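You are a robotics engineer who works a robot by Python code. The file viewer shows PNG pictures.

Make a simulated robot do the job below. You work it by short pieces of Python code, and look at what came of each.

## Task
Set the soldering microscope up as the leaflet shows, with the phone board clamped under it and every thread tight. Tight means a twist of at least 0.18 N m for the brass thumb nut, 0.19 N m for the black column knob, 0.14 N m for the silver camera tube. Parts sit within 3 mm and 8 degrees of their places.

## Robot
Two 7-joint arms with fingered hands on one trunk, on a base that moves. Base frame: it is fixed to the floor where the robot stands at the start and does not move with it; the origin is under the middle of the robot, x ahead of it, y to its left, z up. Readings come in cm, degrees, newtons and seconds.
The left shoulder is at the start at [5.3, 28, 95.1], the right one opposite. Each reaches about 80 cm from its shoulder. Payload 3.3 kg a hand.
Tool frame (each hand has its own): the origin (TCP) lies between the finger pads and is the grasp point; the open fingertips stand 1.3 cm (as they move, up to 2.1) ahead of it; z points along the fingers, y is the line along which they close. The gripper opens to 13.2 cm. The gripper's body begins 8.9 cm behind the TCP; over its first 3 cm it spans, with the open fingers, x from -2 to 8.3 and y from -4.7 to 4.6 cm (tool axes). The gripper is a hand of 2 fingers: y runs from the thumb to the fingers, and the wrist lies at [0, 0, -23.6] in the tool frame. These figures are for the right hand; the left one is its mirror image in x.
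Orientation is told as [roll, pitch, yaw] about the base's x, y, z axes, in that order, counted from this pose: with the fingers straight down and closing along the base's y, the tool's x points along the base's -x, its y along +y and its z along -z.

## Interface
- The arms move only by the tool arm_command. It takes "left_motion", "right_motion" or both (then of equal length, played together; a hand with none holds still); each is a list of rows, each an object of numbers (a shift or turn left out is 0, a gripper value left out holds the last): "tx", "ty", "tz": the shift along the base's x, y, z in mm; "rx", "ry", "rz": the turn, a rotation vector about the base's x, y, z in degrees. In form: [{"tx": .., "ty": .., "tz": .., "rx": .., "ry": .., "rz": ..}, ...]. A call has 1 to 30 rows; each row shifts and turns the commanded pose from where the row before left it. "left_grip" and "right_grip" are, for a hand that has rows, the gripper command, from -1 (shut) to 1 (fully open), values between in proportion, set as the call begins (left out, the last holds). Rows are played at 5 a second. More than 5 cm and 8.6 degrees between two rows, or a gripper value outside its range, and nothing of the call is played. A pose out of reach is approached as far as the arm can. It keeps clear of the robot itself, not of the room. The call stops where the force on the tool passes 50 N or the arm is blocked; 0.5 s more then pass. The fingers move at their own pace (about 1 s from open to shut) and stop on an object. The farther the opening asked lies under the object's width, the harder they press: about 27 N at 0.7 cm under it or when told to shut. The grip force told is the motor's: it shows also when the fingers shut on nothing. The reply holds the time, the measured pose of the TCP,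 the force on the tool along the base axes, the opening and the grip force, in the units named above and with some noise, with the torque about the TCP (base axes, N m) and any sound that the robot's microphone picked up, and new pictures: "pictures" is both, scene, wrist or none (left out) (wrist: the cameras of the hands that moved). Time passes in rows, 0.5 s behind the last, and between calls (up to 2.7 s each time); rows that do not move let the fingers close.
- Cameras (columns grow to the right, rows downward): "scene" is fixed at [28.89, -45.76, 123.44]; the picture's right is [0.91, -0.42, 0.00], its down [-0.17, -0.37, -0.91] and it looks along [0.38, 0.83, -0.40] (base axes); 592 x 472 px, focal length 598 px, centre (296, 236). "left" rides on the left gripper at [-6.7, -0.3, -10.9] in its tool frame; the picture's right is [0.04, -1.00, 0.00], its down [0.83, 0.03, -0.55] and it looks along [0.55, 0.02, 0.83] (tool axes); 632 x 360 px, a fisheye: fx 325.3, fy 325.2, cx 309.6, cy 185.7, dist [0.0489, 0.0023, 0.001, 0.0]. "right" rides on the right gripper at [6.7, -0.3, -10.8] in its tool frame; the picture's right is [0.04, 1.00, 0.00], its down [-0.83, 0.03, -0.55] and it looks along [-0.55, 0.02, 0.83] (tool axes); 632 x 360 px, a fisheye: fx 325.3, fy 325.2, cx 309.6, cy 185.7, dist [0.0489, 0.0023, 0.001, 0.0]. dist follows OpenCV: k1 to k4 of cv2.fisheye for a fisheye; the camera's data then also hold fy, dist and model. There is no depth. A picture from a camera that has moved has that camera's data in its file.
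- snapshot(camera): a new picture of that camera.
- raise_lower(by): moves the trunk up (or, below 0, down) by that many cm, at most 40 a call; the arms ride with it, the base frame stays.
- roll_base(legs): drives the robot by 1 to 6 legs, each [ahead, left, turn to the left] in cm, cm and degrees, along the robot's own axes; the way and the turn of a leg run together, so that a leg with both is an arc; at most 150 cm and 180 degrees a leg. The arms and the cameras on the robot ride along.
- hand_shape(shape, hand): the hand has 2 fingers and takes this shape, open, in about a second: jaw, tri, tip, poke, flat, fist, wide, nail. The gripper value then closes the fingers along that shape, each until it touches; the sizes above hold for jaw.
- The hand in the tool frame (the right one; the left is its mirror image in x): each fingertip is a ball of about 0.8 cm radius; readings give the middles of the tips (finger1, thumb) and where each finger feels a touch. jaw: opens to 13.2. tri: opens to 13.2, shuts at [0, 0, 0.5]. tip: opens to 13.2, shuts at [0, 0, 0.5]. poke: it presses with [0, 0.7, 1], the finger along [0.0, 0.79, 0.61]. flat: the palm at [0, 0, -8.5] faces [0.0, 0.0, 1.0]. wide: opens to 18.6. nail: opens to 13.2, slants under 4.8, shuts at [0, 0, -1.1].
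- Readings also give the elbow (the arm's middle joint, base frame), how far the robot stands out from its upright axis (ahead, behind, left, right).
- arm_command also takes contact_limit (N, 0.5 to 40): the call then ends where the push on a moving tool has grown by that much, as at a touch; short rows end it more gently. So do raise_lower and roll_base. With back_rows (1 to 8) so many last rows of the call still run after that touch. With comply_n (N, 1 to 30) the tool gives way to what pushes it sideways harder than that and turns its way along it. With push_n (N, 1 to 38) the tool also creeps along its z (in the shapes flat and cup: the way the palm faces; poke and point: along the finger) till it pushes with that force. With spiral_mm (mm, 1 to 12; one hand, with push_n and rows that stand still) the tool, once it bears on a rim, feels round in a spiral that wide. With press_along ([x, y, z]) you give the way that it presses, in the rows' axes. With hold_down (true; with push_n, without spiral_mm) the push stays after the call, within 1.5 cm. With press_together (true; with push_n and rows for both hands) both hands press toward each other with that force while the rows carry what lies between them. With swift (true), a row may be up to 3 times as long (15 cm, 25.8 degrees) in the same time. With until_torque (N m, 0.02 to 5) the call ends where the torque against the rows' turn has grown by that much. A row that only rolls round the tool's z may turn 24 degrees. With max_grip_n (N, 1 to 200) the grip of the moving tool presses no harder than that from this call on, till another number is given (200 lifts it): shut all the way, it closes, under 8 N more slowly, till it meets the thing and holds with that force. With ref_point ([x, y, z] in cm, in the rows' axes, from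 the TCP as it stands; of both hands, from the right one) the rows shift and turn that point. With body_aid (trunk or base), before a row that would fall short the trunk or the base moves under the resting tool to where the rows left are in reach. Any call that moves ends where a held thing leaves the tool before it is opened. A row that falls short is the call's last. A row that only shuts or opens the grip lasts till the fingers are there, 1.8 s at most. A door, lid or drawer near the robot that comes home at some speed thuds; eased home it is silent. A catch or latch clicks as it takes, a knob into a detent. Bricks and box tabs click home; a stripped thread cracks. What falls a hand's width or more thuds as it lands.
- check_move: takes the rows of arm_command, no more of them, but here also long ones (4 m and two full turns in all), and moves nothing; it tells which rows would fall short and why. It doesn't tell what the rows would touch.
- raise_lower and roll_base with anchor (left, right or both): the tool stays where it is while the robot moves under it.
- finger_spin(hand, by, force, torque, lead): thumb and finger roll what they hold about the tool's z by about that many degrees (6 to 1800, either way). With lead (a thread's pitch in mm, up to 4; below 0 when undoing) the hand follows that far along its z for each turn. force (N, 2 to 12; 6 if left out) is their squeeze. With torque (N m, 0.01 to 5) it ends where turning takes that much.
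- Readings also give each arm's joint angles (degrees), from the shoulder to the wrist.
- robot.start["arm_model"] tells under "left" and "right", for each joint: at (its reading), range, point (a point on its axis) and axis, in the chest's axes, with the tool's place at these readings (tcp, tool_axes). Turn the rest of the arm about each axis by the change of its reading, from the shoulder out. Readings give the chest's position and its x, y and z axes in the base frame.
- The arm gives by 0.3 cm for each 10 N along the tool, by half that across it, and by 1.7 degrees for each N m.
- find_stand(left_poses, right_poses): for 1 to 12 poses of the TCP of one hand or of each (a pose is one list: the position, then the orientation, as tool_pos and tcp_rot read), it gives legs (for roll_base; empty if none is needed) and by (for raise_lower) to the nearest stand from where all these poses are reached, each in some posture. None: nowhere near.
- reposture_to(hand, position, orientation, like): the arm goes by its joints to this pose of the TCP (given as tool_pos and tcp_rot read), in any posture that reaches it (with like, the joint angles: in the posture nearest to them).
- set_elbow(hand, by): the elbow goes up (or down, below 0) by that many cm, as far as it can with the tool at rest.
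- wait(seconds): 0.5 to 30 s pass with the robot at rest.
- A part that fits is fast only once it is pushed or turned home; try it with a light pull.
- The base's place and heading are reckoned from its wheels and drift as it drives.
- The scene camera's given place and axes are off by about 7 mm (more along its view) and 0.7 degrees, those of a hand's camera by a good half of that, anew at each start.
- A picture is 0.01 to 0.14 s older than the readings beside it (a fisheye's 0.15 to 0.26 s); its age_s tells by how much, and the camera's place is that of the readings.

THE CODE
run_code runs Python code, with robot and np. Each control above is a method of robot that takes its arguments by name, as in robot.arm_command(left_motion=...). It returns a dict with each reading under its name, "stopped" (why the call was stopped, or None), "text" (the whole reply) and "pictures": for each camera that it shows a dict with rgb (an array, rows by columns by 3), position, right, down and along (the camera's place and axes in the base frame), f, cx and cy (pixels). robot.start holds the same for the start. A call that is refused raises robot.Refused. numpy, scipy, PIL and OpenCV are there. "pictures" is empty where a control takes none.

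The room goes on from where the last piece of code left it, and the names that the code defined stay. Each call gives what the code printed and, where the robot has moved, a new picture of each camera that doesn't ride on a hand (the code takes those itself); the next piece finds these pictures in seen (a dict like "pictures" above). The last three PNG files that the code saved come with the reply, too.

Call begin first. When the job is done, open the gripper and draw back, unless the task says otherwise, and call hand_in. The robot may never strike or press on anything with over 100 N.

Request:
begin()

```text
The code runs in /workdir/runs/start0.
time_s: 0.0
left_tool_pos: [19.79, 71.37, 92.78]
left_tcp_rot: [-0.1, 0.1, 0.0]
left_contact_force: [0.6, 1.0, 1.0]
left_ft_torque: [-0.03, 0.0, -0.01]
left_gripper_width: 13.16
left_grasp_force: 0.1
left_shape: jaw
left_fingertips: [[0.01, 7.44, 0.49], [0.0, -7.52, 0.47]]
left_joint angles: [3.6, 128.2, -63.5, 36.2, 78.2, 105.6, -85.6]
left_elbow: [7.97, 52.39, 110.94]
right_tool_pos: [28.2, 3.9, 100.84]
right_tcp_rot: [-0.1, 0.1, -0.1]
right_contact_force: [0.6, -0.6, 0.1]
right_ft_torque: [-0.01, 0.0, -0.03]
right_gripper_width: 13.16
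right_grasp_force: 0.2
right_shape: jaw
right_fingertips: [[-0.02, 7.39, 0.49], [-0.02, -7.43, 0.54]]
right_joint angles: [154.6, -17.0, -115.9, 52.1, 73.9, 114.8, -134.9]
right_elbow: [21.62, -17.15, 116.87]
trunk travel left (down, up): [-23.5, 52.6]
robot x, y, heading: [0.16, -0.03, -0.2]
stands out: [38.4, 28.0, 79.7, 34.2]
chest position: [3.69, 0.26, 95.33]
chest axes: [[0.9872, -0.0005, -0.1595], [0.0, 1.0, -0.0032], [0.1595, 0.0031, 0.9872]]
at 0 s; pictures: scene
```

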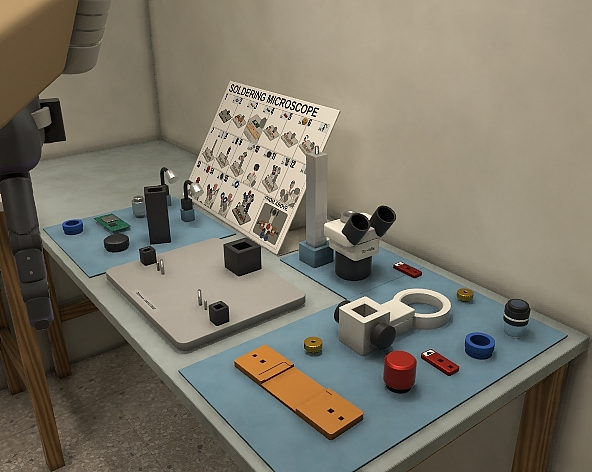

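```python
import pprint, os
for k,v in robot.start.items():
    if k not in ('pictures','text'): print(k, v)
print(robot.start['pictures'].keys())
for k,v in robot.start['pictures']['scene'].items():
    if k!='rgb': print(k,v)
from PIL import Image
def save(p,name,s=1):
    im=Image.fromarray(p['rgb'] if isinstance(p,dict) else p)
    if s!=1: im=im.resize((int(im.width*s),int(im.height*s)),Image.LANCZOS)
    im.save(name)
save(robot.start['pictures']['scene'],'scene.png',3)
r=robot.snapshot(camera='left'); print(r.keys()); save(r['pictures']['left'],'l.png',2)
print({k:v for k,v in r['pictures']['left'].items() if k!='rgb'})
r=robot.snapshot(camera='right'); save(r['pictures']['right'],'r.png',2)
print(os.getcwd(), os.listdir('.'))
import time
```

```text
stopped None
time_s 0.0
left_tool_pos [19.79, 71.37, 92.78]
left_tcp_rot [-0.1, 0.1, 0.0]
left_contact_force [0.6, 1.0, 1.0]
left_ft_torque [-0.03, 0.0, -0.01]
left_gripper_width 13.16
left_grasp_force 0.1
left_shape jaw
left_fingertips [[0.01, 7.44, 0.49], [0.0, -7.52, 0.47]]
left_joint angles [3.6, 128.2, -63.5, 36.2, 78.2, 105.6, -85.6]
left_elbow [7.97, 52.39, 110.94]
right_tool_pos [28.2, 3.9, 100.84]
right_tcp_rot [-0.1, 0.1, -0.1]
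right_contact_force [0.6, -0.6, 0.1]
right_ft_torque [-0.01, 0.0, -0.03]
right_gripper_width 13.16
right_grasp_force 0.2
right_shape jaw
right_fingertips [[-0.02, 7.39, 0.49], [-0.02, -7.43, 0.54]]
right_joint angles [154.6, -17.0, -115.9, 52.1, 73.9, 114.8, -134.9]
right_elbow [21.62, -17.15, 116.87]
trunk travel left (down, up) [-23.5, 52.6]
robot x, y, heading [0.16, -0.03, -0.2]
stands out [38.4, 28.0, 79.7, 34.2]
chest position [3.69, 0.26, 95.33]
chest axes [[0.9872, -0.0005, -0.1595], [0.0, 1.0, -0.0032], [0.1595, 0.0031, 0.9872]]
arm_model {'left': {'at': [3.6, 128.17, -63.46, 36.22, 78.19, 105.65, -85.64], 'range': [[-66.0, 170.0], [-23.0, 147.0], [-147.0, 147.0], [2.0, 144.0], [-84.0, 84.0], [-115.0, 115.0], [-172.0, 172.0]], 'point': [[1.7, 21.11, 0.13], [1.7, 27.72, 0.15], [1.34, 34.57, 5.56], [1.89, 52.13, 16.28], [5.8, 71.2, 20.89], [12.2, 70.67, 23.87], [13.09, 70.7, 18.44]], 'axis': [[0.0005, -1.0, -0.0031], [0.9978, 0.0003, 0.0657], [0.041, -0.7842, -0.6191], [-0.8698, 0.2769, -0.4084], [0.421, -0.0155, -0.907], [0.074, 0.9971, 0.0174], [-0.1615, -0.0052, 0.9869]], 'slides': [False, False, False, False, False, False, False], 'tcp': [16.02, 70.79, 0.54], 'tool_axes': [[-0.9869, -0.0002, -0.1615], [-0.001, 1.0, 0.0051], [0.1615, 0.0052, -0.9869]]}, 'right': {'at': [154.58, -16.99, -115.91, 52.05, 73.87, 114.84, -134.91], 'range': [[-66.0, 170.0], [-23.0, 147.0], [-147.0, 147.0], [2.0, 144.0], [-84.0, 84.0], [-115.0, 115.0], [-172.0, 172.0]], 'point': [[1.72, -21.72, -0.01], [1.72, -28.33, -0.03], [5.29, -25.79, 7.54], [14.4, -17.45, 23.99], [24.2, -1.32, 30.62], [19.23, 3.2, 32.85], [20.11, 3.23, 27.42]], 'axis': [[0.0005, -1.0, -0.0031], [0.9044, 0.0018, -0.4266], [0.4079, 0.2897, 0.8659], [-0.8682, 0.4166, 0.2696], [0.1479, -0.3014, 0.9419], [-0.6962, -0.7082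, -0.1173], [0.1608, 0.0054, -0.987]], 'slides': [False, False, False, False, False, False, False], 'tcp': [23.03, 3.33, 9.52], 'tool_axes': [[-0.987, 0.0001, -0.1608], [-0.0008, 1.0, 0.0054], [0.1608, 0.0054, -0.987]]}}
dict_keys(['scene', 'right', 'left'])
position [ 28.89 -45.76 123.44]
right [ 0.9093 -0.4161  0.    ]
down [-0.168  -0.3671 -0.9149]
along [ 0.3807  0.8319 -0.4037]
f 597.9
cx 296.0
cy 236.0
age_s 0.105
dict_keys(['stopped', 'text', 'taken', 'pictures'])
{'position': array([ 26.46,  71.1 , 103.53]), 'right': array([-4.060e-02, -9.992e-01,  4.000e-04]), 'down': array([-0.8334,  0.0342,  0.5516]), 'along': array([-0.5512,  0.022 , -0.8341]), 'f': 325.3, 'cx': 309.6, 'cy': 185.7, 'fy': 325.2, 'dist': array([0.0489, 0.0023, 0.001 , 0.    ]), 'model': 'fisheye', 'age_s': 0.17}
/workdir/runs/start0 ['now.json', '.link', 'r.png', '.new', '.mark', 'scene.png', '.shown', 'l.png', 'printed.txt', 'pics']
at 0 s; pictures: scene.png, l.png, r.png
```

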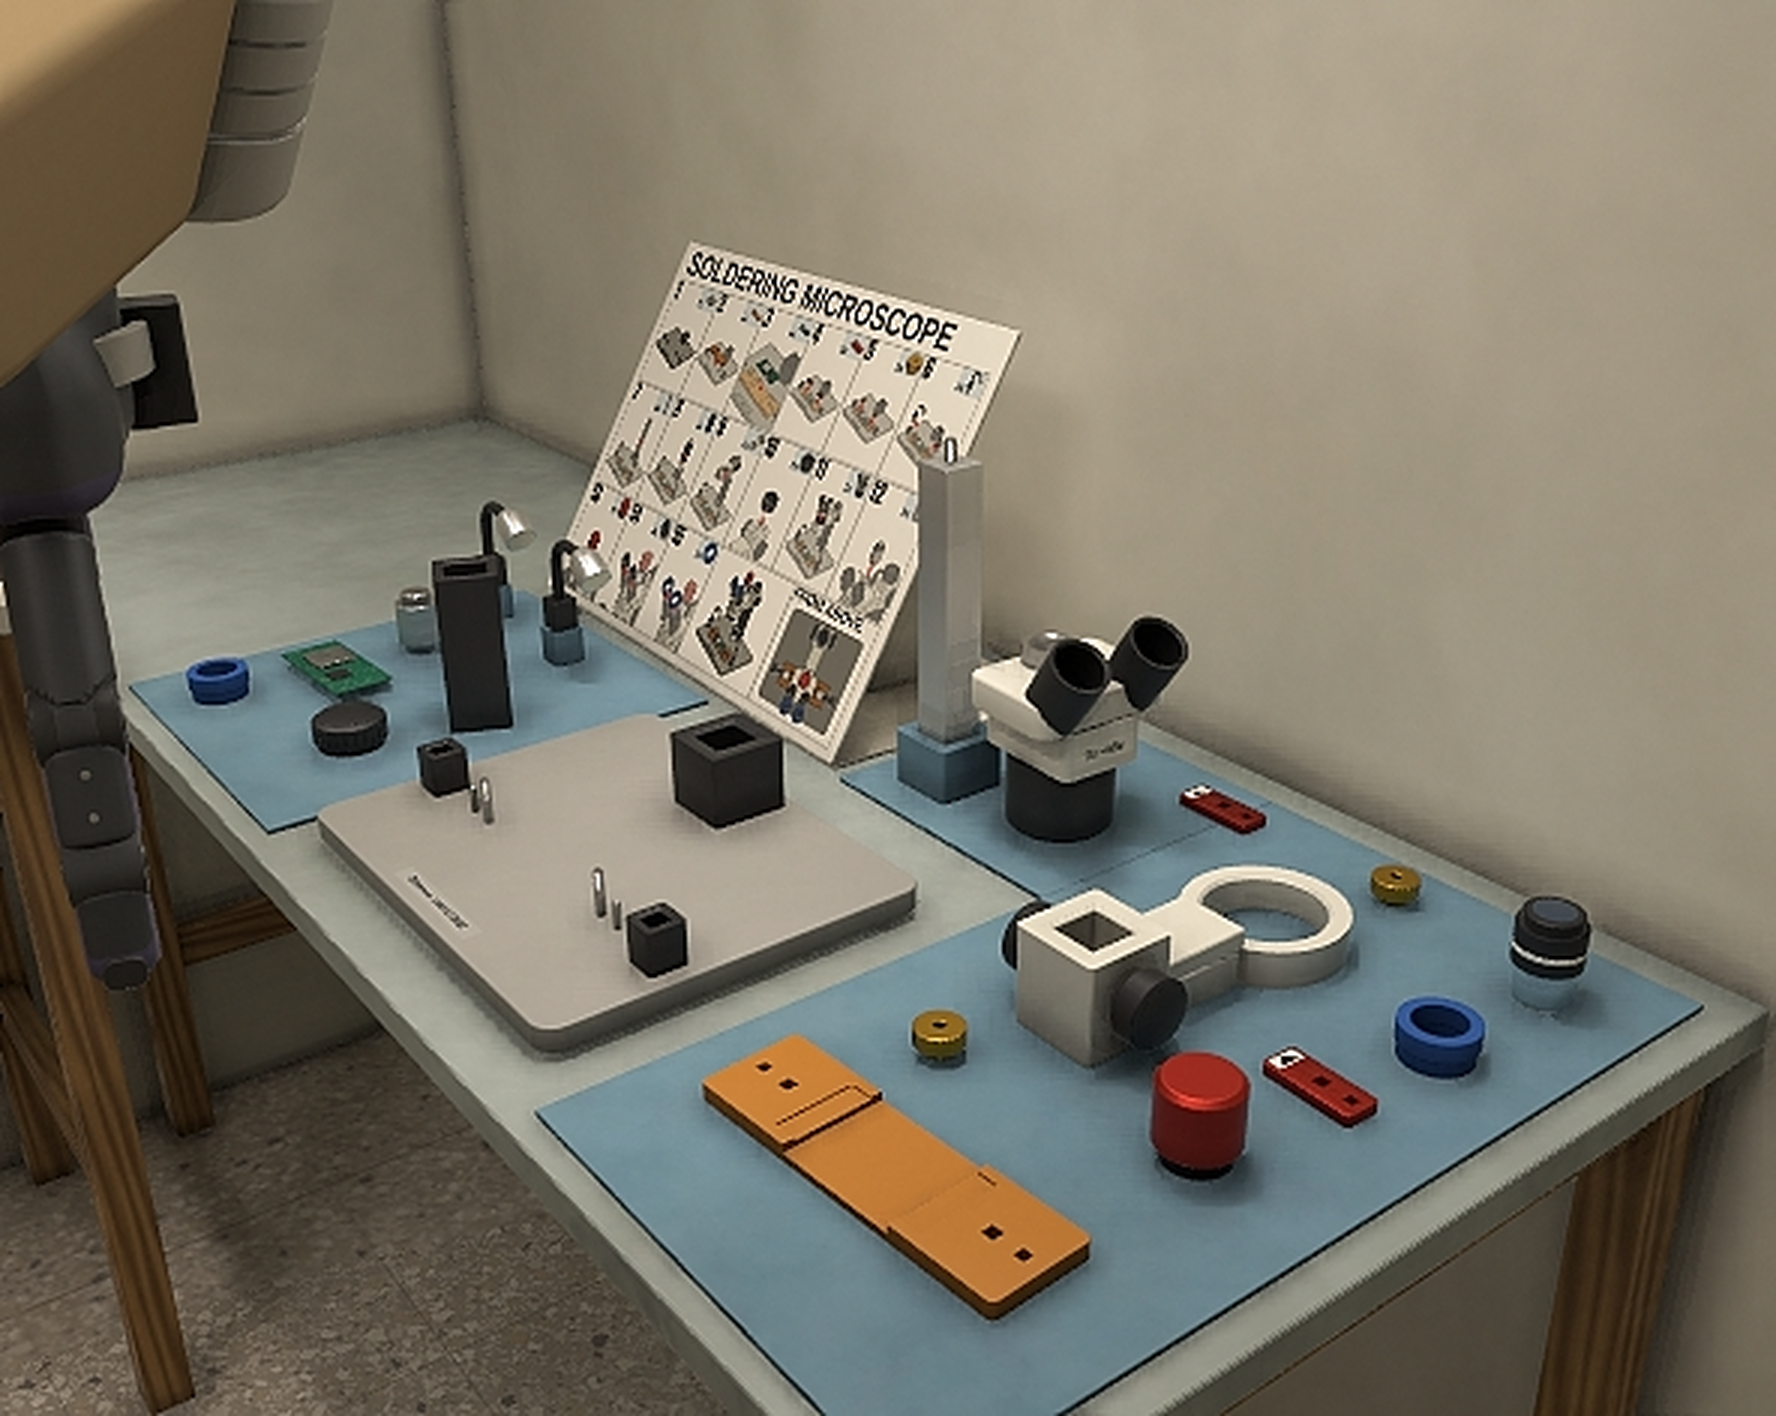

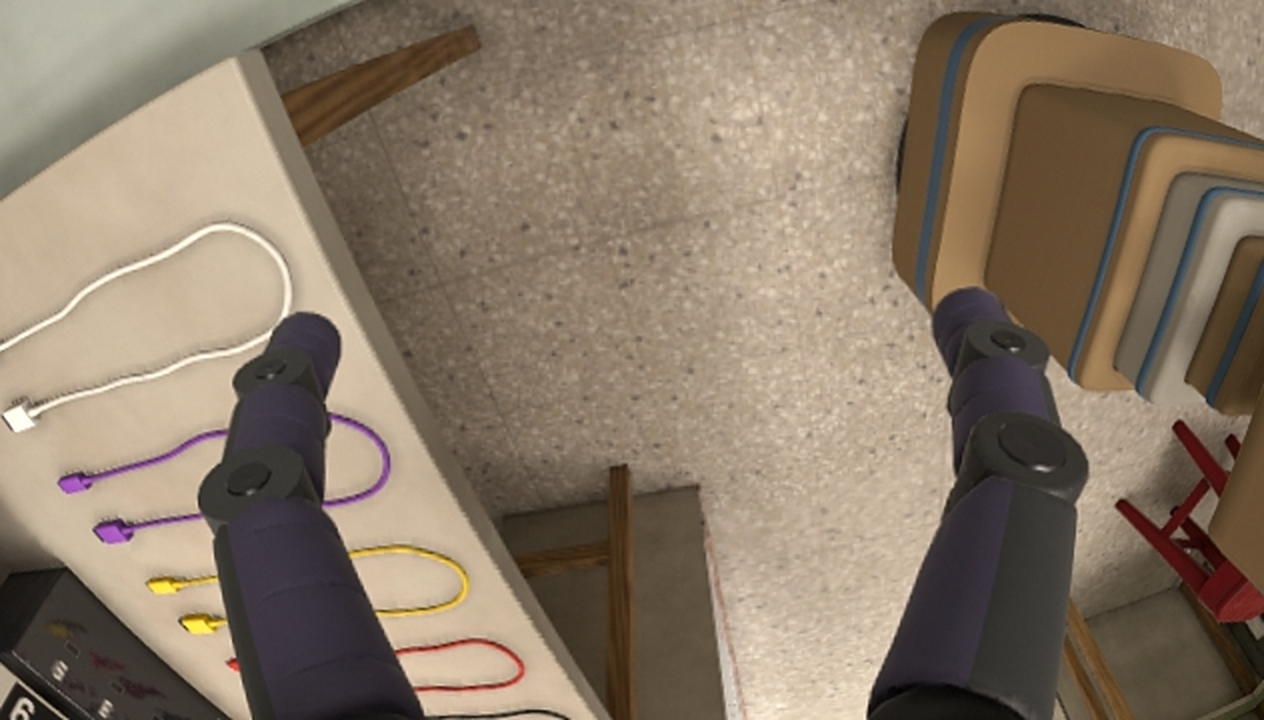

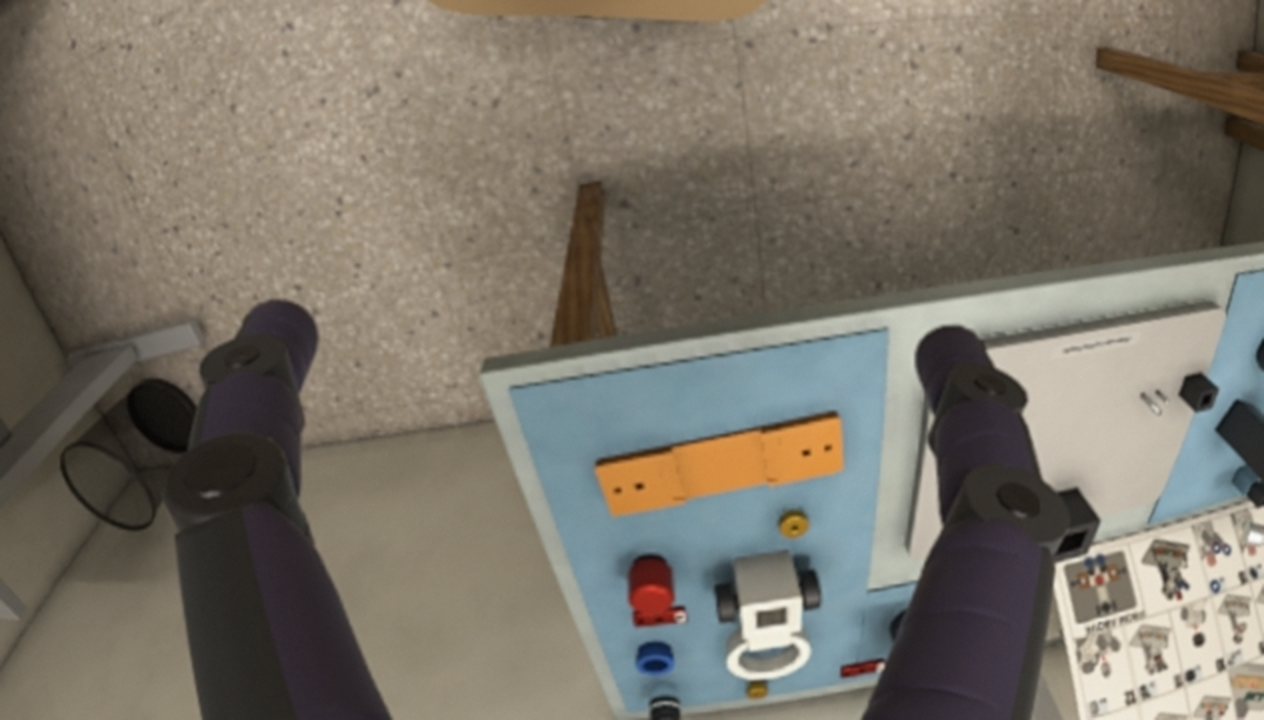

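```python
lib = r'''
import numpy as np, cv2, pickle, json
from PIL import Image, ImageDraw
from scipy.spatial.transform import Rotation as Rot
np.set_printoptions(precision=2,suppress=True,linewidth=160)
R0=np.diag([-1.,1,-1])
def rpy2R(r): return Rot.from_euler('xyz',r,degrees=True).as_matrix()@R0
def R2rpy(R): return Rot.from_matrix(R@R0.T).as_euler('xyz',degrees=True)
def camR(p): return np.array([p['right'],p['down'],p['along']],float)
def ray(p,uv):
    u,v=uv
    x=(u-p['cx'])/p['f']; y=(v-p['cy'])/p.get('fy',p['f'])
    if p.get('model')=='fisheye':
        td=np.hypot(x,y); k=p['dist']; t=td
        for _ in range(12):
            f=t*(1+k[0]*t**2+k[1]*t**4+k[2]*t**6+k[3]*t**8)-td
            t-=f/(1+3*k[0]*t**2+5*k[1]*t**4+7*k[2]*t**6+9*k[3]*t**8)
        s=np.sin(t)/td if td>1e-9 else 1
        d=np.array([x*s,y*s,np.cos(t)])
    else:
        d=np.array([x,y,1.]); d/=np.linalg.norm(d)
    d=camR(p).T@d
    return d/np.linalg.norm(d)
def proj(p,X):
    X=np.asarray(X,float); c=(X-np.asarray(p['position']))@camR(p).T
    if p.get('model')=='fisheye':
        r=np.hypot(c[...,0],c[...,1]); t=np.arctan2(r,c[...,2]); k=p['dist']
        td=t*(1+k[0]*t**2+k[1]*t**4+k[2]*t**6+k[3]*t**8); s=td/np.maximum(r,1e-12)
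        x=c[...,0]*s; y=c[...,1]*s
    else:
        x=c[...,0]/c[...,2]; y=c[...,1]/c[...,2]
    return np.stack([p['cx']+p['f']*x,p['cy']+p.get('fy',p['f'])*y],-1)
def onz(p,uv,z):
    d=ray(p,uv); o=np.asarray(p['position'],float); return o+d*(z-o[2])/d[2]
def tri(obs,verbose=False):
    A=np.zeros((3,3)); b=np.zeros(3)
    for p,uv in obs:
        d=ray(p,uv); M=np.eye(3)-np.outer(d,d); A+=M; b+=M@np.asarray(p['position'],float)
    X=np.linalg.solve(A,b)
    if verbose: print(X,[np.round(proj(p,X)-uv,1).tolist() for p,uv in obs])
    return X
def save(p,name,s=1):
    im=Image.fromarray(p['rgb'] if isinstance(p,dict) else p)
    if s!=1: im=im.resize((int(im.width*s),int(im.height*s)),Image.LANCZOS)
    im.save(name)
'''
open('lib.py','w').write(lib); exec(lib)
S0=robot.start['pictures']['scene']; R_0=robot.start['pictures']['right']
for a,b in [((538,1113),(885,329)),((764,1067),(828,448)),((1023,1254),(617,490)),((940,1025),(794,524)),((1395,880),(757,690))]:
    tri([(S0,np.array(a)/3-0.33),(R_0,np.array(b)/2-0.25)],True)
print(open('now.json').read()[:300]); print(os.listdir('pics'))
```

```text
[42.78 23.79 72.47] [[0.5, -0.6], [-0.2, -0.7]]
[53.15 21.41 73.52] [[0.3, -0.5], [-0.1, -0.5]]
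[58.18  4.94 73.38] [[0.4, -0.6], [-0.1, -0.5]]
[61.87 20.47 73.77] [[-0.4, 0.9], [0.2, 0.8]]
[91.68 22.98 73.47] [[-0.4, 1.7], [0.4, 1.2]]
{"scene": "pics/001_scene"}
['001_scene.png', '002_left.png', '000_scene.png', '000_left.json', '003_right.png', '000_left.png', '000_scene.json', '000_right.png', '002_left.json', '003_right.json', '001_scene.json', '000_right.json']
at 0 s; pictures: none, as the robot has not moved
```

```python
ZT=72.4
pts={'matR corner':(538,1113),'matR far':(1703,1007),'table far R':(1770,1015),'plate FR':(545,1052),'plate FL':(318,835),'plate BR':(918,912),'matL near':(268,831),'matL left':(128,689),'matL back':(705,705),'leaf R':(833,763),'leaf L':(565,590),
'col holder':(945,790),'head':(1060,820),'clamp1':(1222,812),'nut1':(1395,893),'eyep1':(1548,995),'blue1':(1438,1052),'clamp2':(1320,1090),'redcam':(1197,1160),'nut2':(940,1045),'carrier':(1090,1020),'ring':(1270,950),'knob':(350,738),'spacer':(480,718),'pcb':(335,675),'blue2':(218,688),'tube':(417,642),'lamp1':(562,652),'lamp2':(497,608),'table corner':(480,418),'tableleft':(120,705)}
for k,v in pts.items(): print(k,onz(S0,np.array(v)/3-.33,ZT))
print(onz(R_0,(482/2,372/2),ZT),onz(R_0,(1260/2,255/2),ZT))
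L_0=robot.start['pictures']['left']
for uv in [(240,55),(250,50),(370,0),(590,715),(0,200)]: print(uv,onz(L_0,np.array(uv)/2,ZT))
def topdown(p,z,x0,x1,y0,y1,res):
    xs=np.arange(x1,x0,-res); ys=np.arange(y1,y0,-res)
    X,Y=np.meshgrid(xs,ys,indexing='ij'); P=np.stack([X,Y,np.full_like(X,z)],-1)
    uv=proj(p,P).astype(np.float32)
    return cv2.remap(p['rgb'],uv[...,0],uv[...,1],cv2.INTER_CUBIC)
save(topdown(S0,ZT,20,120,-15,125,0.1),'td.png')
```

```text
matR corner [42.7  23.77 72.4 ]
matR far [99.19  7.7  72.4 ]
table far R [101.71   5.75  72.4 ]
plate FR [44.25 28.46 72.4 ]
plate FL [37.55 56.61 72.4 ]
plate BR [66.76 33.09 72.4 ]
matL near [34.86 58.41 72.4 ]
matL left [28.47 85.57 72.4 ]
matL back [65.46 65.48 72.4 ]
leaf R [69.99 52.93 72.4 ]
leaf L [62.76 92.84 72.4 ]
col holder [74.94 46.26 72.4 ]
head [79.56 39.56 72.4 ]
clamp1 [89.29 36.3  72.4 ]
nut1 [92.49 23.67 72.4 ]
eyep1 [92.78 11.87 72.4 ]
blue1 [84.18 10.19 72.4 ]
clamp2 [76.98 10.05 72.4 ]
redcam [68.72  8.05 72.4 ]
nut2 [62.18 20.92 72.4 ]
carrier [70.05 19.74 72.4 ]
ring [82.32 21.52 72.4 ]
knob [41.66 70.22 72.4 ]
spacer [50.46 69.86 72.4 ]
pcb [42.5  82.03 72.4 ]
blue2 [34.41 83.06 72.4 ]
tube [49.29 86.16 72.4 ]
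lamp1 [58.9 79.5 72.4]
lamp2 [56.63 90.97 72.4 ]
table corner [ 69.   151.45  72.4 ]
tableleft [27.78 82.72 72.4 ]
[47.94 -5.33 72.4 ] [32.92 60.42 72.4 ]
(240, 55) [25.48 89.97 72.4 ]
(250, 50) [25.62 89.34 72.4 ]
(370, 0) [26.92 82.59 72.4 ]
(590, 715) [-35.42  76.54  72.4 ]
(0, 200) [ 20.76 111.26  72.4 ]
at 0 s; pictures: td.png
```

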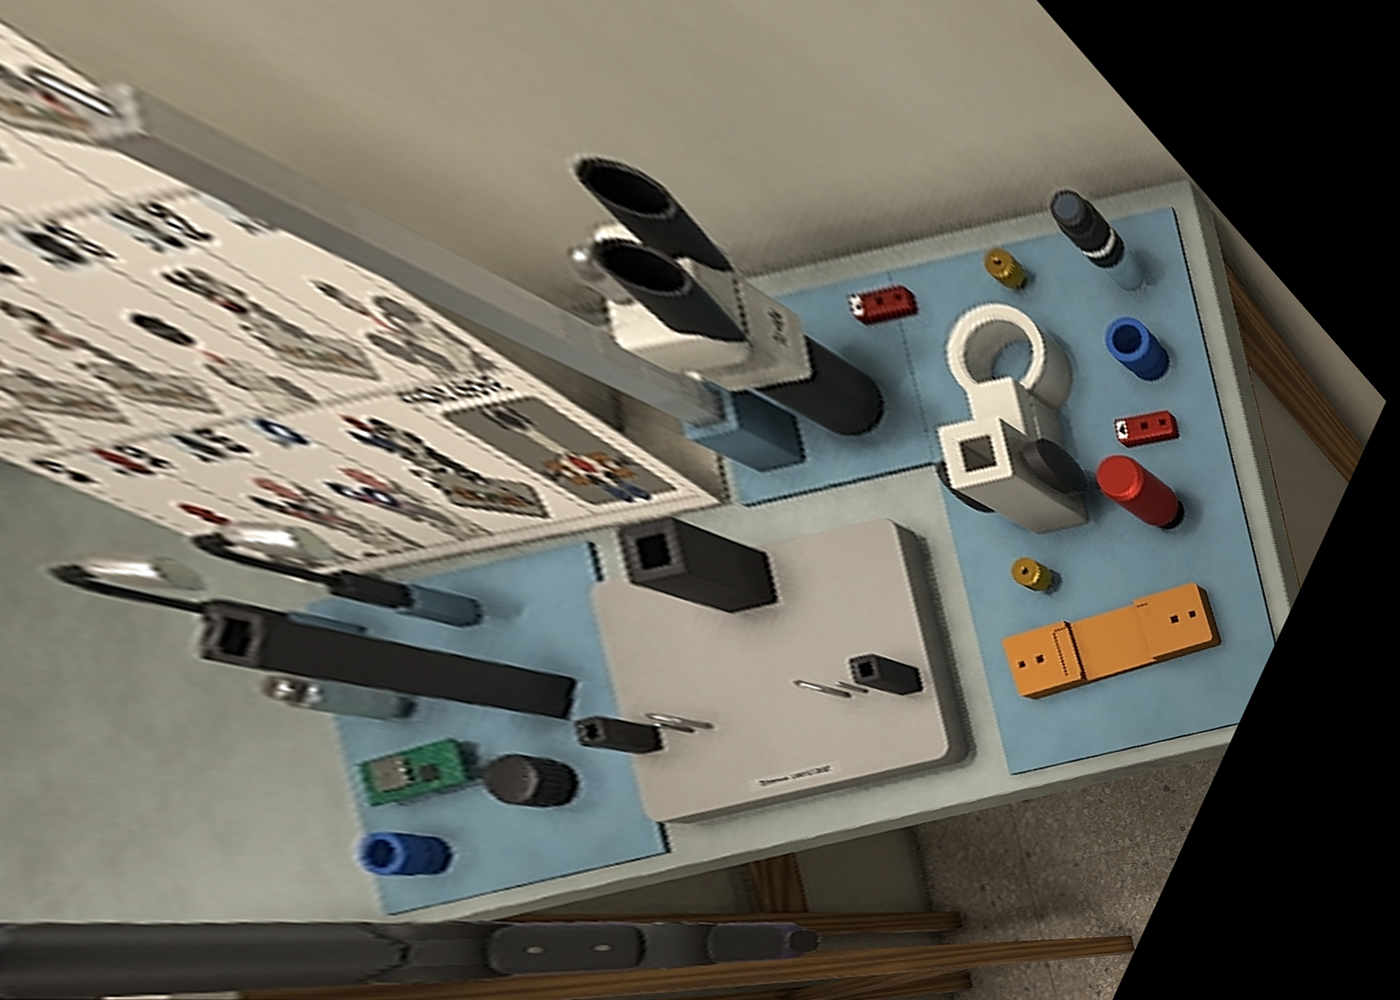

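```python
lib2 = r'''
from scipy.optimize import least_squares
AM=robot.start['arm_model']
ST=dict(robot.start)
def upd(r):
    for k,v in r.items():
        if k not in('pictures',): ST[k]=v
    return r
def fk(h,q,full=False):
    m=AM[h]; R=np.eye(3); t=np.zeros(3); pts=[]
    for i in range(7):
        p=np.array(m['point'][i]); pts.append(R@p+t)
        Ri=Rot.from_rotvec(np.array(m['axis'][i])/np.linalg.norm(m['axis'][i])*np.radians(q[i]-m['at'][i])).as_matrix()
        t=t+R@(p-Ri@p); R=R@Ri
    P=R@np.array(m['tcp'])+t; RR=R@np.array(m['tool_axes']).T
    return (P,RR,np.array(pts)) if full else (P,RR)
def chest(): return np.array(ST['chest position']),np.array(ST['chest axes']).T
def fkw(h,q,ch=None):
    c,C=ch or chest(); P,R,pts=fk(h,q,True); return C@P+c,C@R,pts@C.T+c
def ik(h,P,R,q0,ch=None,w=0.002):
    rg=np.array(AM[h]['range']); q0=np.clip(q0,rg[:,0]+4.1,rg[:,1]-4.1)
    def f(q):
        p,r,_=fkw(h,q,ch)
        return np.r_[p-P,Rot.from_matrix(r@R.T).as_rotvec()*30,w*(q-q0)]
    s=least_squares(f,q0,bounds=(rg[:,0]+4,rg[:,1]-4))
    return s.x,np.linalg.norm(s.fun[:6])
'''
open('lib2.py','w').write(lib2); exec(lib2)
for h in('left','right'):
    print(fkw(h,ST[h+'_joint angles']))
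TH=12.9
def Rz(d): return Rot.from_euler('z',d,degrees=True).as_matrix()
for k,v in pts.items(): print(k,Rz(-TH)@onz(S0,np.array(v)/3-.33,ZT))
print(robot.find_stand(right_poses=[[92.5,23.7,74,0,0,13]]))
print(robot.find_stand(right_poses=[[52,44,74,0,0,13],[62,47,105,0,0,13]],left_poses=[[52,44,74,0,0,193],[62,47,105,0,0,193]]))
```

```text
(array([19.59, 71.06, 93.1 ]), array([[-1., -0.,  0.],
       [-0.,  1.,  0.],
       [-0.,  0., -1.]]), array([[  5.39,  21.37,  95.12],
       [  5.39,  27.98,  95.12],
       [  5.9 ,  34.84, 100.5 ],
       [  8.15,  52.43, 110.95],
       [ 12.74,  71.51, 114.83],
       [ 19.53,  70.99, 116.75],
       [ 19.55,  71.01, 111.24]]))
(array([ 27.91,   3.62, 101.03]), array([[-1., -0.,  0.],
       [-0.,  1.,  0.],
       [-0.,  0., -1.]]), array([[  5.39, -21.46,  95.12],
       [  5.38, -28.07,  95.12],
       [ 10.11, -25.51, 102.01],
       [ 21.72, -17.12, 116.78],
       [ 32.45,  -0.96, 121.69],
       [ 27.89,   3.56, 124.67],
       [ 27.89,   3.58, 119.17]]))
matR corner [46.92 13.64 72.4 ]
matR far [ 98.41 -14.64  72.4 ]
table far R [100.43 -17.11  72.4 ]
plate FR [49.49 17.87 72.4 ]
plate FL [49.24 46.79 72.4 ]
plate BR [72.47 17.35 72.4 ]
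matL near [47.02 49.16 72.4 ]
matL left [46.86 77.05 72.4 ]
matL back [78.43 49.21 72.4 ]
leaf R [80.04 35.97 72.4 ]
leaf L [81.9  76.48 72.4 ]
col holder [83.38 28.36 72.4 ]
head [86.39 20.8  72.4 ]
clamp1 [95.14 15.46 72.4 ]
nut1 [95.44  2.43 72.4 ]
eyep1 [93.09 -9.15 72.4 ]
blue1 [84.33 -8.86 72.4 ]
clamp2 [77.28 -7.39 72.4 ]
redcam [68.79 -7.5  72.4 ]
nut2 [65.28  6.51 72.4 ]
carrier [72.69  3.6  72.4 ]
ring [85.05  2.6  72.4 ]
knob [56.29 59.15 72.4 ]
spacer [64.78 56.84 72.4 ]
pcb [59.74 70.47 72.4 ]
blue2 [52.09 73.28 72.4 ]
tube [67.28 72.98 72.4 ]
lamp1 [75.16 64.35 72.4 ]
lamp2 [75.52 76.03 72.4 ]
table corner [101.07 132.22  72.4 ]
tableleft [45.54 74.43 72.4 ]
{'stopped': None, 'text': 'legs: [[30.0, 37.5, 0.0], [0.0, 0.0, 30.0]]\nby: 0.0', 'legs': [[30.0, 37.5, 0.0], [0.0, 0.0, 30.0]], 'by': 0.0, 'pictures': {}}
{'stopped': None, 'text': 'legs: None\nby: None', 'legs': None, 'by': None, 'pictures': {}}
at 0 s; pictures: scene
```

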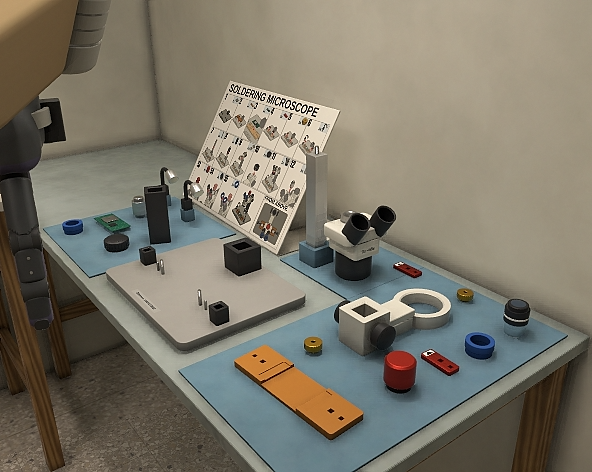

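```python
lib3 = r'''
def Rz(d): return Rot.from_euler('z',d,degrees=True).as_matrix()
def Ry(d): return Rot.from_euler('y',d,degrees=True).as_matrix()
def Rx(d): return Rot.from_euler('x',d,degrees=True).as_matrix()
def W(v): return Rz(TH)@np.asarray(v,float)      # table -> base
def T(v): return Rz(-TH)@np.asarray(v,float)     # base -> table
def pose(h): return T(ST[h+'_tool_pos']),Rz(-TH)@rpy2R(ST[h+'_tcp_rot'])
def ori(yaw=0,pitch=0,roll=0): return Ry(pitch)@Rx(roll)@Rz(yaw)@R0   # table frame: yaw first, then lean
def brief(h,r=None):
    P,R=pose(h)
    s=f"{h} P={P} rpy={R2rpy(R).round(1)} w={ST[h+'_gripper_width']} g={ST[h+'_grasp_force']} F={T(ST[h+'_contact_force']).round(1)} M={T(ST[h+'_ft_torque'])} q={np.round(ST[h+'_joint angles']).astype(int)}"
    if r is not None:
        if r.get('stopped'): s+=' STOP:'+str(r['stopped'])
        ex=[l for l in r['text'].split('\n') if not any(l.startswith(k) for k in KNOWN)]
        if ex: s+=' | '+' / '.join(ex)
    print(s)
KNOWN=['time_s','left_tool','left_tcp','left_contact','left_ft','left_gripper','left_grasp','left_shape','left_fingertips','left_joint','left_elbow','right_tool','right_tcp','right_contact','right_ft','right_gripper','right_grasp','right_shape','right_fingertips','right_joint','right_elbow','trunk travel','robot x','stands out','chest ']
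def mkrows(dP,rv,n):
    dP=W(dP)*10/n; rv=W(rv)/n
    return [dict(tx=float(dP[0]),ty=float(dP[1]),tz=float(dP[2]),rx=float(rv[0]),ry=float(rv[1]),rz=float(rv[2])) for _ in range(n)]
def cmd(h,rows,grip=None,quiet=False,**kw):
    a={h+'_motion':rows}
    if grip is not None: a[h+'_grip']=float(grip)
    r=upd(robot.arm_command(**a,**kw))
    if not quiet: brief(h,r)
    return r
def rel(h,dP=(0,0,0),rv=(0,0,0),step=3.0,astep=7.,hold=0,n=None,grip=None,quiet=False,**kw):
    dP=np.array(dP,float); rv=np.array(rv,float)
    n=n or max(1,int(np.ceil(max(np.linalg.norm(dP)/step,np.linalg.norm(rv)/astep))))
    rows=mkrows(dP,rv,n)+[{'tx':0.0}]*hold
    while rows:
        r=cmd(h,rows[:30],grip,quiet=True,**kw); rows=rows[30:]
        if r['stopped']: break
    if not quiet: brief(h,r)
    return r
def go(h,P=None,R=None,**kw):
    P0,R_=pose(h)
    dP=np.zeros(3) if P is None else np.array([P0[i] if P[i] is None else P[i] for i in range(3)],float)-P0
    rv=np.zeros(3) if R is None else Rot.from_matrix(R@R_.T).as_rotvec(degrees=True)
    return rel(h,dP,rv,**kw)
def chk(h,P,R):
    P0,R_=pose(h); dP=np.array(P)-P0; rv=Rot.from_matrix(R@R_.T).as_rotvec(degrees=True)
    n=max(1,int(np.ceil(max(np.linalg.norm(dP)/4,np.linalg.norm(rv)/8))))
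    print(robot.check_move(**{h+'_motion':mkrows(dP,rv,min(n,30))})['text'])
PICS=globals().get('PICS',[])
def toT(p):
    q=dict(p)
    for k in('position','right','down','along'): q[k]=T(p[k])
    return q
def snap(c,name=None,s=2):
    p=toT(robot.snapshot(camera=c)['pictures'][c]); p['cam']=c
    if c!='scene': p['pose']=pose(c); p['w']=ST[c+'_gripper_width']; p['tips']=ST[c+'_fingertips']
    p['base']=ST['robot x, y, heading']
    p['id']=len(PICS); PICS.append(p)
    if name: save(p,name,s)
    print('pic',p['id'],c)
    return p
def lift(by,**kw):
    r=upd(robot.raise_lower(by=by,**kw)); brief('left',r); brief('right'); print('chest',T(ST['chest position']),np.round(ST['chest axes'][0],3),ST['trunk travel left (down, up)'],ST['stands out']); return r
def basepose():
    x,y,hd=ST['robot x, y, heading']; return np.r_[T([x,y,0])[:2],hd-TH]
def roll(legs,**kw):
    r=upd(robot.roll_base(legs=legs,**kw)); brief('left',r); brief('right'); print('base',basepose(),ST['stands out']); return r
'''
open('lib3.py','w').write(lib3); exec(lib3)
r=lift(20); print(r['text'])
p=snap('left','l.png'); p=snap('right','r.png')
```

```text
left P=[ 35.29  65.23 112.81] rpy=[ -0.1  -0.1 -12.9] w=13.16 g=0.0 F=[-0.3  0.2  0.1] M=[-0.02 -0.03 -0.01] q=[ -8 124 -48  30  76 115 -82]
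right P=[ 28.27  -2.35 120.83] rpy=[ -0.    0.4 -12.9] w=13.16 g=0.1 F=[-0.1  0.3  1. ] M=[-0.02  0.01  0.  ] q=[ 150  -17 -126   50   66  107 -152]
chest [  1.12   0.03 115.28] [ 1.   -0.   -0.04] [-43.5, 32.6] [36.6, 28.0, 79.8, 34.2]
time_s: 3.0
left_tool_pos: [19.84, 71.46, 112.81]
left_tcp_rot: [-0.1, -0.1, 0.0]
left_contact_force: [-0.3, 0.1, 0.1]
left_ft_torque: [-0.01, -0.03, -0.01]
left_gripper_width: 13.16
left_grasp_force: 0.0
left_shape: jaw
left_fingertips: [[0.01, 7.44, 0.49], [0.0, -7.52, 0.47]]
left_joint angles: [-7.9, 123.6, -48.3, 30.1, 75.9, 115.1, -81.7]
left_elbow: [7.34, 53.01, 128.79]
right_tool_pos: [28.08, 4.02, 120.83]
right_tcp_rot: [0.0, 0.4, 0.0]
right_contact_force: [-0.2, 0.3, 1.0]
right_ft_torque: [-0.02, 0.01, 0.0]
right_gripper_width: 13.16
right_grasp_force: 0.1
right_shape: jaw
right_fingertips: [[-0.02, 7.39, 0.49], [-0.02, -7.43, 0.54]]
right_joint angles: [150.3, -17.4, -126.4, 50.0, 65.6, 107.3, -151.6]
right_elbow: [18.46, -16.95, 137.24]
trunk travel left (down, up): [-43.5, 32.6]
robot x, y, heading: [0.16, -0.03, -0.2]
stands out: [36.6, 28.0, 79.8, 34.2]
chest position: [1.09, 0.28, 115.28]
chest axes: [[0.9991, -0.0002, -0.0414], [0.0, 1.0, -0.0033], [0.0414, 0.0033, 0.9991]]
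pic 0 left
pic 1 right
at 3 s; pictures: scene, l.png, r.png
```

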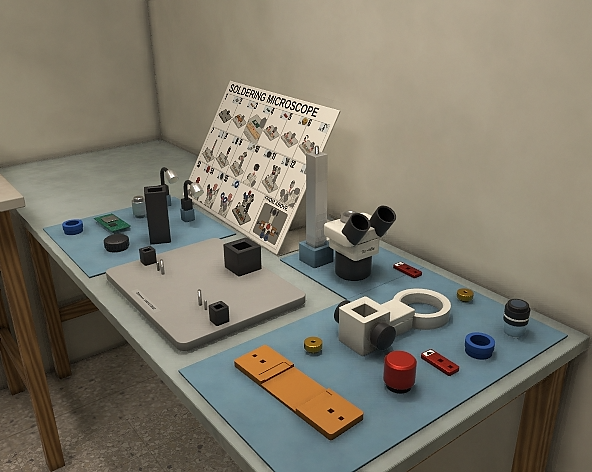

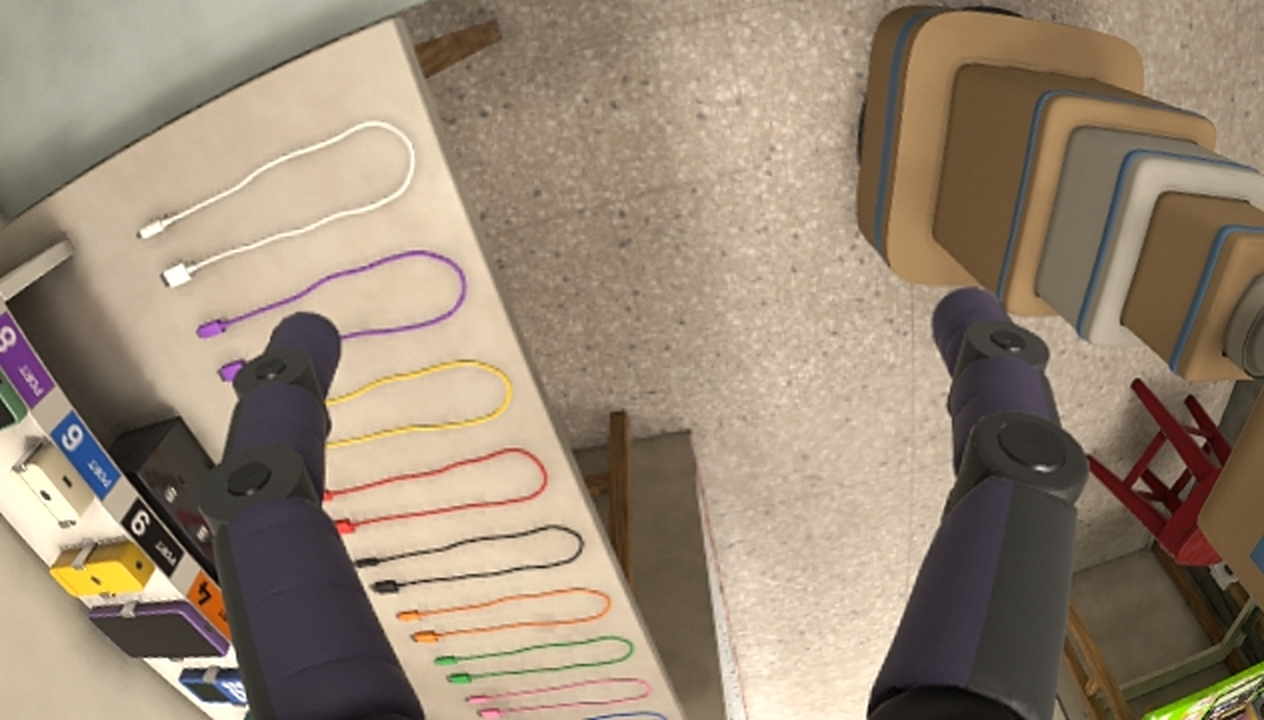

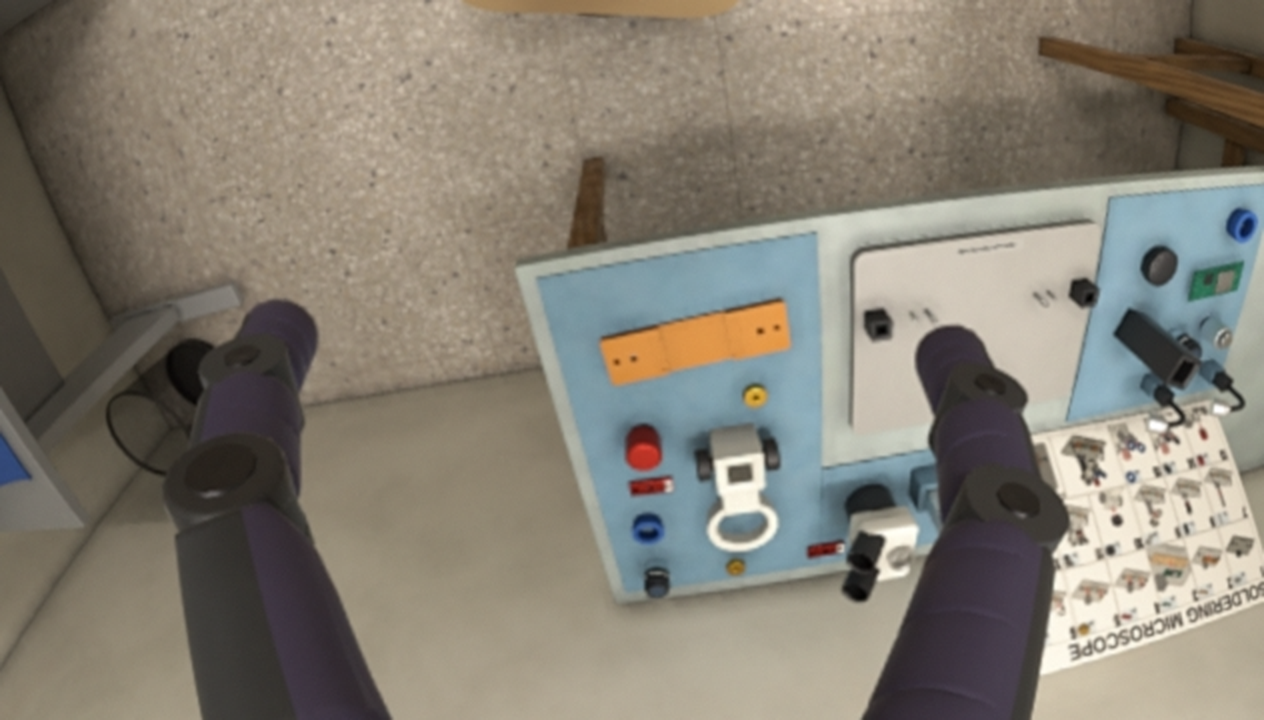

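```python
S0=toT(robot.start['pictures']['scene']); R_0=toT(robot.start['pictures']['right']); L_0=toT(robot.start['pictures']['left']); S1=toT(seen['scene'])
h2=lambda u,v: np.array([u,v])/2-.25
c=tri([(L_0,h2(240,55)),(PICS[0],h2(398,18)),(S1,(24,197))],True)
for uv in [(670,715),(5,218),(70,243),(120,435)]: print(onz(PICS[0],h2(*uv),c[2]))
print('leg',onz(PICS[0],h2(497,33),0),onz(PICS[1],h2(1040,45),0))
print('bench leg',onz(PICS[1],h2(594,160),0),onz(R_0,h2(590,185),0))
print('other table leg',onz(PICS[1],h2(238,296),0))
print('base'); 
for a,b in [((1027,88),(962,66)),((1143,130),(1047,92)),((1075,375),(1003,300)),((1210,190),(1130,152)),((1210,60),(1135,50)),((935,20),(890,12))]:
    tri([(L_0,h2(*a)),(PICS[0],h2(*b))],True)
print(W(onz(PICS[1],h2(600,12),20)),W(onz(PICS[1],h2(465,0),20)),W(onz(PICS[1],h2(738,0),20)))
print('col top',tri([(S0,(316.5,146)),(S0,(316.5,146.5))]) if 0 else '')
d=ray(S0,(316.5,146)); o=S0['position']; t=(28.4-o[1])/d[1]; print(o+t*d)
tri([(S0,(340,110)),(PICS[1],h2(1043,673))],True)
tri([(S0,(278,254)),(S0,(278,254.5))],False)
```

```text
[44.28 77.47 80.23] [[-2.0, -1.0], [0.7, -1.3], [-1.3, 0.3]]
[-43.62  79.42  80.23]
[ 44.9  120.43  80.23]
[ 39.76 113.88  80.23]
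[ 20.18 123.59  80.23]
leg [39.72 86.98  0.  ] [41.27 86.83  0.  ]
bench leg [ 54.86 -12.33   0.  ] [ 54.43 -12.64   0.  ]
other table leg [  67.21 -105.68    0.  ]
base
[18.78 11.66 20.12] [[-0.0, 0.2], [0.0, -0.2]]
[18.67 10.28 43.12] [[-0.0, 0.0], [-0.0, -0.1]]
[-10.73  18.76  45.6 ] [[-0.1, 0.1], [0.1, -0.1]]
[  2.05 -17.25  28.79] [[-0.2, 0.5], [0.2, -0.5]]
[ 17.13 -30.74  13.57] [[-0.2, 2.7], [0.1, -2.4]]
[26.53 14.4  -2.67] [[0.0, 0.0], [-0.0, -0.1]]
[25.59  1.01 20.  ] [ 23.62 -21.03  20.  ] [22.18 23.18 20.  ]
col top 
[83.45 28.4  95.38]
[96.58 37.49 98.19] [[-1.0, 1.7], [0.0, 1.6]]
at 3 s; pictures: none, as the robot has not moved
```

```python
def sols(h,P,R,ch=None,n=30,seed=0):
    rng=np.random.default_rng(seed); rg=np.array(AM[h]['range']); out=[]
    for i in range(n):
        q0=rng.uniform(rg[:,0],rg[:,1]); q,e=ik(h,P,R,q0,ch,w=1e-5)
        if e<0.1: out.append(q)
    return out
c,C=chest()
for h,sg in(('left',1),('right',-1)):
  for yaw in (0,180):
    P=np.array([42,sg*12,c[2]-35]); R=rpy2R([0,0,yaw])
    o=sols(h,P,R,n=16)
    print(h,yaw)
    for q in sorted(o,key=lambda q:q[0]): print('  ',q.round(0),'elbow',(fkw(h,q)[2][3]-c).round(0))
```

```text
left 0
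   [  91.    7. -100.   76.  -80.    2. -111.] elbow [31. 29. -1.]
   [  91.    7. -100.   76.  -80.    2. -111.] elbow [31. 29. -1.]
left 180
   [  91.    7. -100.   76.  -80.    2.   69.] elbow [31. 29. -1.]
   [ 103.    4. -121.   82.  -61.   15.   79.] elbow [31. 27.  4.]
right 0
   [  91.    7. -100.   76.  -80.    2.   69.] elbow [ 31. -29.  -1.]
   [ 110.   -1. -135.   85.  -46.   21.   87.] elbow [ 30. -26.   7.]
right 180
   [  91.    7. -100.   76.  -80.    2. -111.] elbow [ 31. -29.  -1.]
   [  91.    7. -100.   76.  -80.    2. -111.] elbow [ 31. -29.  -1.]
at 3 s; pictures: none, as the robot has not moved
```

```python
for h,sg in(('left',1),('right',-1)):
  for dz,x in ((-45,38),(-35,52),(-50,30)):
    P=np.array([x,sg*15,c[2]+dz]); R=rpy2R([0,0,0])
    o=sols(h,P,R,n=20)
    print(h,dz,x)
    for q in sorted(o,key=lambda q:q[2])[::2]: print('  ',q.round(0),'elbow',(fkw(h,q)[2][3]-c).round(0))
```

```text
left -45 38
   [  74.   14.  -97.   80.  -76.  -15. -115.] elbow [29. 32. -9.]
   [  71.   15.  -90.   79.  -80.  -19. -117.] elbow [ 29.  32. -10.]
   [  21.   -2.  -30.   90.   24. -109.   96.] elbow [ 13.  25. -27.]
   [  19.  -15.    1.   88.  -46. -111.  138.] elbow [ 13.  20. -26.]
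left -35 52
   [  98.   -9. -141.   39.  -55.   42. -120.] elbow [30. 21.  0.]
   [  97.   -9. -140.   37.  -57.   41. -123.] elbow [30. 21.  0.]
   [  55.  -12.  -20.   51.   33. -106.   79.] elbow [ 26.  21. -15.]
   [ 93. -18. 136.  26.  66.  40. -17.] elbow [30. 21. -2.]
   [ 95. -19. 138.  31.  63.  40. -21.] elbow [30. 20. -1.]
left -50 30
   [  65.   18. -100.   93.  -73.  -27. -106.] elbow [ 27.  34. -14.]
   [  58.   18.  -89.   92.  -80.  -32. -110.] elbow [ 25.  34. -16.]
   [   7.    4.  -38.  100.   30. -103.   99.] elbow [  6.  28. -29.]
   [   3.  -11.   -5.   98.  -49. -104.  143.] elbow [  5.  22. -29.]
right -45 38
   [  99.    1. -143.   89.  -37.    7.   88.] elbow [ 31. -27.   1.]
   [ 71.  15. -90.  79. -80. -19.  63.] elbow [ 29. -33. -10.]
   [  19.   -4.  -25.   91.   12. -108.  -76.] elbow [ 13. -25. -27.]
right -35 52
   [  99.   -9. -143.   41.  -52.   42.   62.] elbow [ 30. -22.   1.]
   [  98.   -9. -142.   40.  -54.   42.   60.] elbow [ 30. -22.   1.]
   [  66.  -19.  -14.   27.   66.  -95. -132.] elbow [ 27. -18. -10.]
   [ 75.  -6. -12.  14. -69. -79. -11.] elbow [ 30. -25.  -6.]
   [ 94. -19. 138.  31.  63.  40. 159.] elbow [ 30. -21.  -1.]
right -50 30
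   [  90.    1. -143.   99.  -38.   -9.   94.] elbow [ 31. -27.  -3.]
   [ 58.  18. -89.  92. -80. -32.  70.] elbow [ 25. -35. -16.]
   [   4.    2.  -31.  101.   12. -102.  -71.] elbow [  5. -28. -29.]
at 3 s; pictures: none, as the robot has not moved
```

```python
r=lift(20)
c,C=chest()
for h,sg,yaw,j7 in(('left',1,180,80),('right',-1,0,80)):
    P=np.array([30,sg*24,c[2]-33]); R=rpy2R([0,0,yaw])
    q,e=ik(h,P,R,np.array([100,5,-130,95,-45,10,j7])); print(h,q,e)
def repo(h,P,R,like=None):
    r=upd(robot.reposture_to(hand=h,position=[float(x) for x in W(P)],orientation=[float(x) for x in R2rpy(Rz(TH)@R)],**({} if like is None else {'like':[float(x) for x in like]})))
    brief(h,r); return r
```

```text
left P=[ 35.25  65.22 132.68] rpy=[ -0.1  -0.2 -12.9] w=13.16 g=0.1 F=[-0.6 -0.2 -0.3] M=[-0.04  0.01 -0.01] q=[-12 123 -46  29  75 115 -82]
right P=[ 28.45  -2.32 140.84] rpy=[ -0.3  -0.1 -12.9] w=13.16 g=0.1 F=[-0.5  0.6  0.3] M=[-0.01  0.    0.01] q=[ 151  -18 -131   51   59  103 -161]
chest [  0.47   0.21 135.26] [ 1.    0.   -0.01] [-63.5, 12.6] [35.0, 28.0, 79.8, 34.1]
left [ 116.7    26.6  -135.45  127.05  -50.4     1.13   91.15] 0.0007274895809250484
right [ 116.71   26.7  -135.51  127.14  -50.38    1.06   91.16] 0.0007296639804885374
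at 6 s; pictures: scene
```

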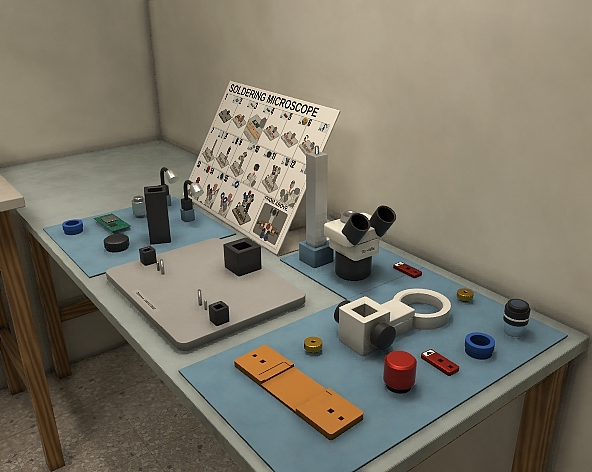

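```python
r=repo('right',T([30,-24,104]),Rz(-TH)@rpy2R([0,0,0]),[117,27,-135,127,-50,1,91])
r=repo('left',T([30,24,104]),Rz(-TH)@rpy2R([0,0,180]),[117,27,-135,127,-50,1,91])
print(ST['stands out'],ST['left_elbow'],ST['right_elbow'])
p=snap('left','l.png'); p=snap('right','r.png')
```

```text
right P=[ 23.91 -30.11 104.03] rpy=[ -0.2  -0.1 -12.8] w=13.17 g=0.0 F=[ 0.1 -0.6  0.1] M=[-0.01  0.   -0.03] q=[ 119   29 -132  129  -54    3   92]
left P=[ 34.56  16.69 104.05] rpy=[ -0.2  -0.1 167. ] w=13.16 g=0.1 F=[ 0.3 -0.4 -0.4] M=[-0.01  0.   -0.01] q=[ 118   29 -131  129  -55    4   92]
[34.0, 28.0, 47.4, 47.5] [26.65, 40.51, 146.17] [26.12, -40.19, 146.05]
pic 2 left
pic 3 right
at 16 s; pictures: scene, l.png, r.png
```

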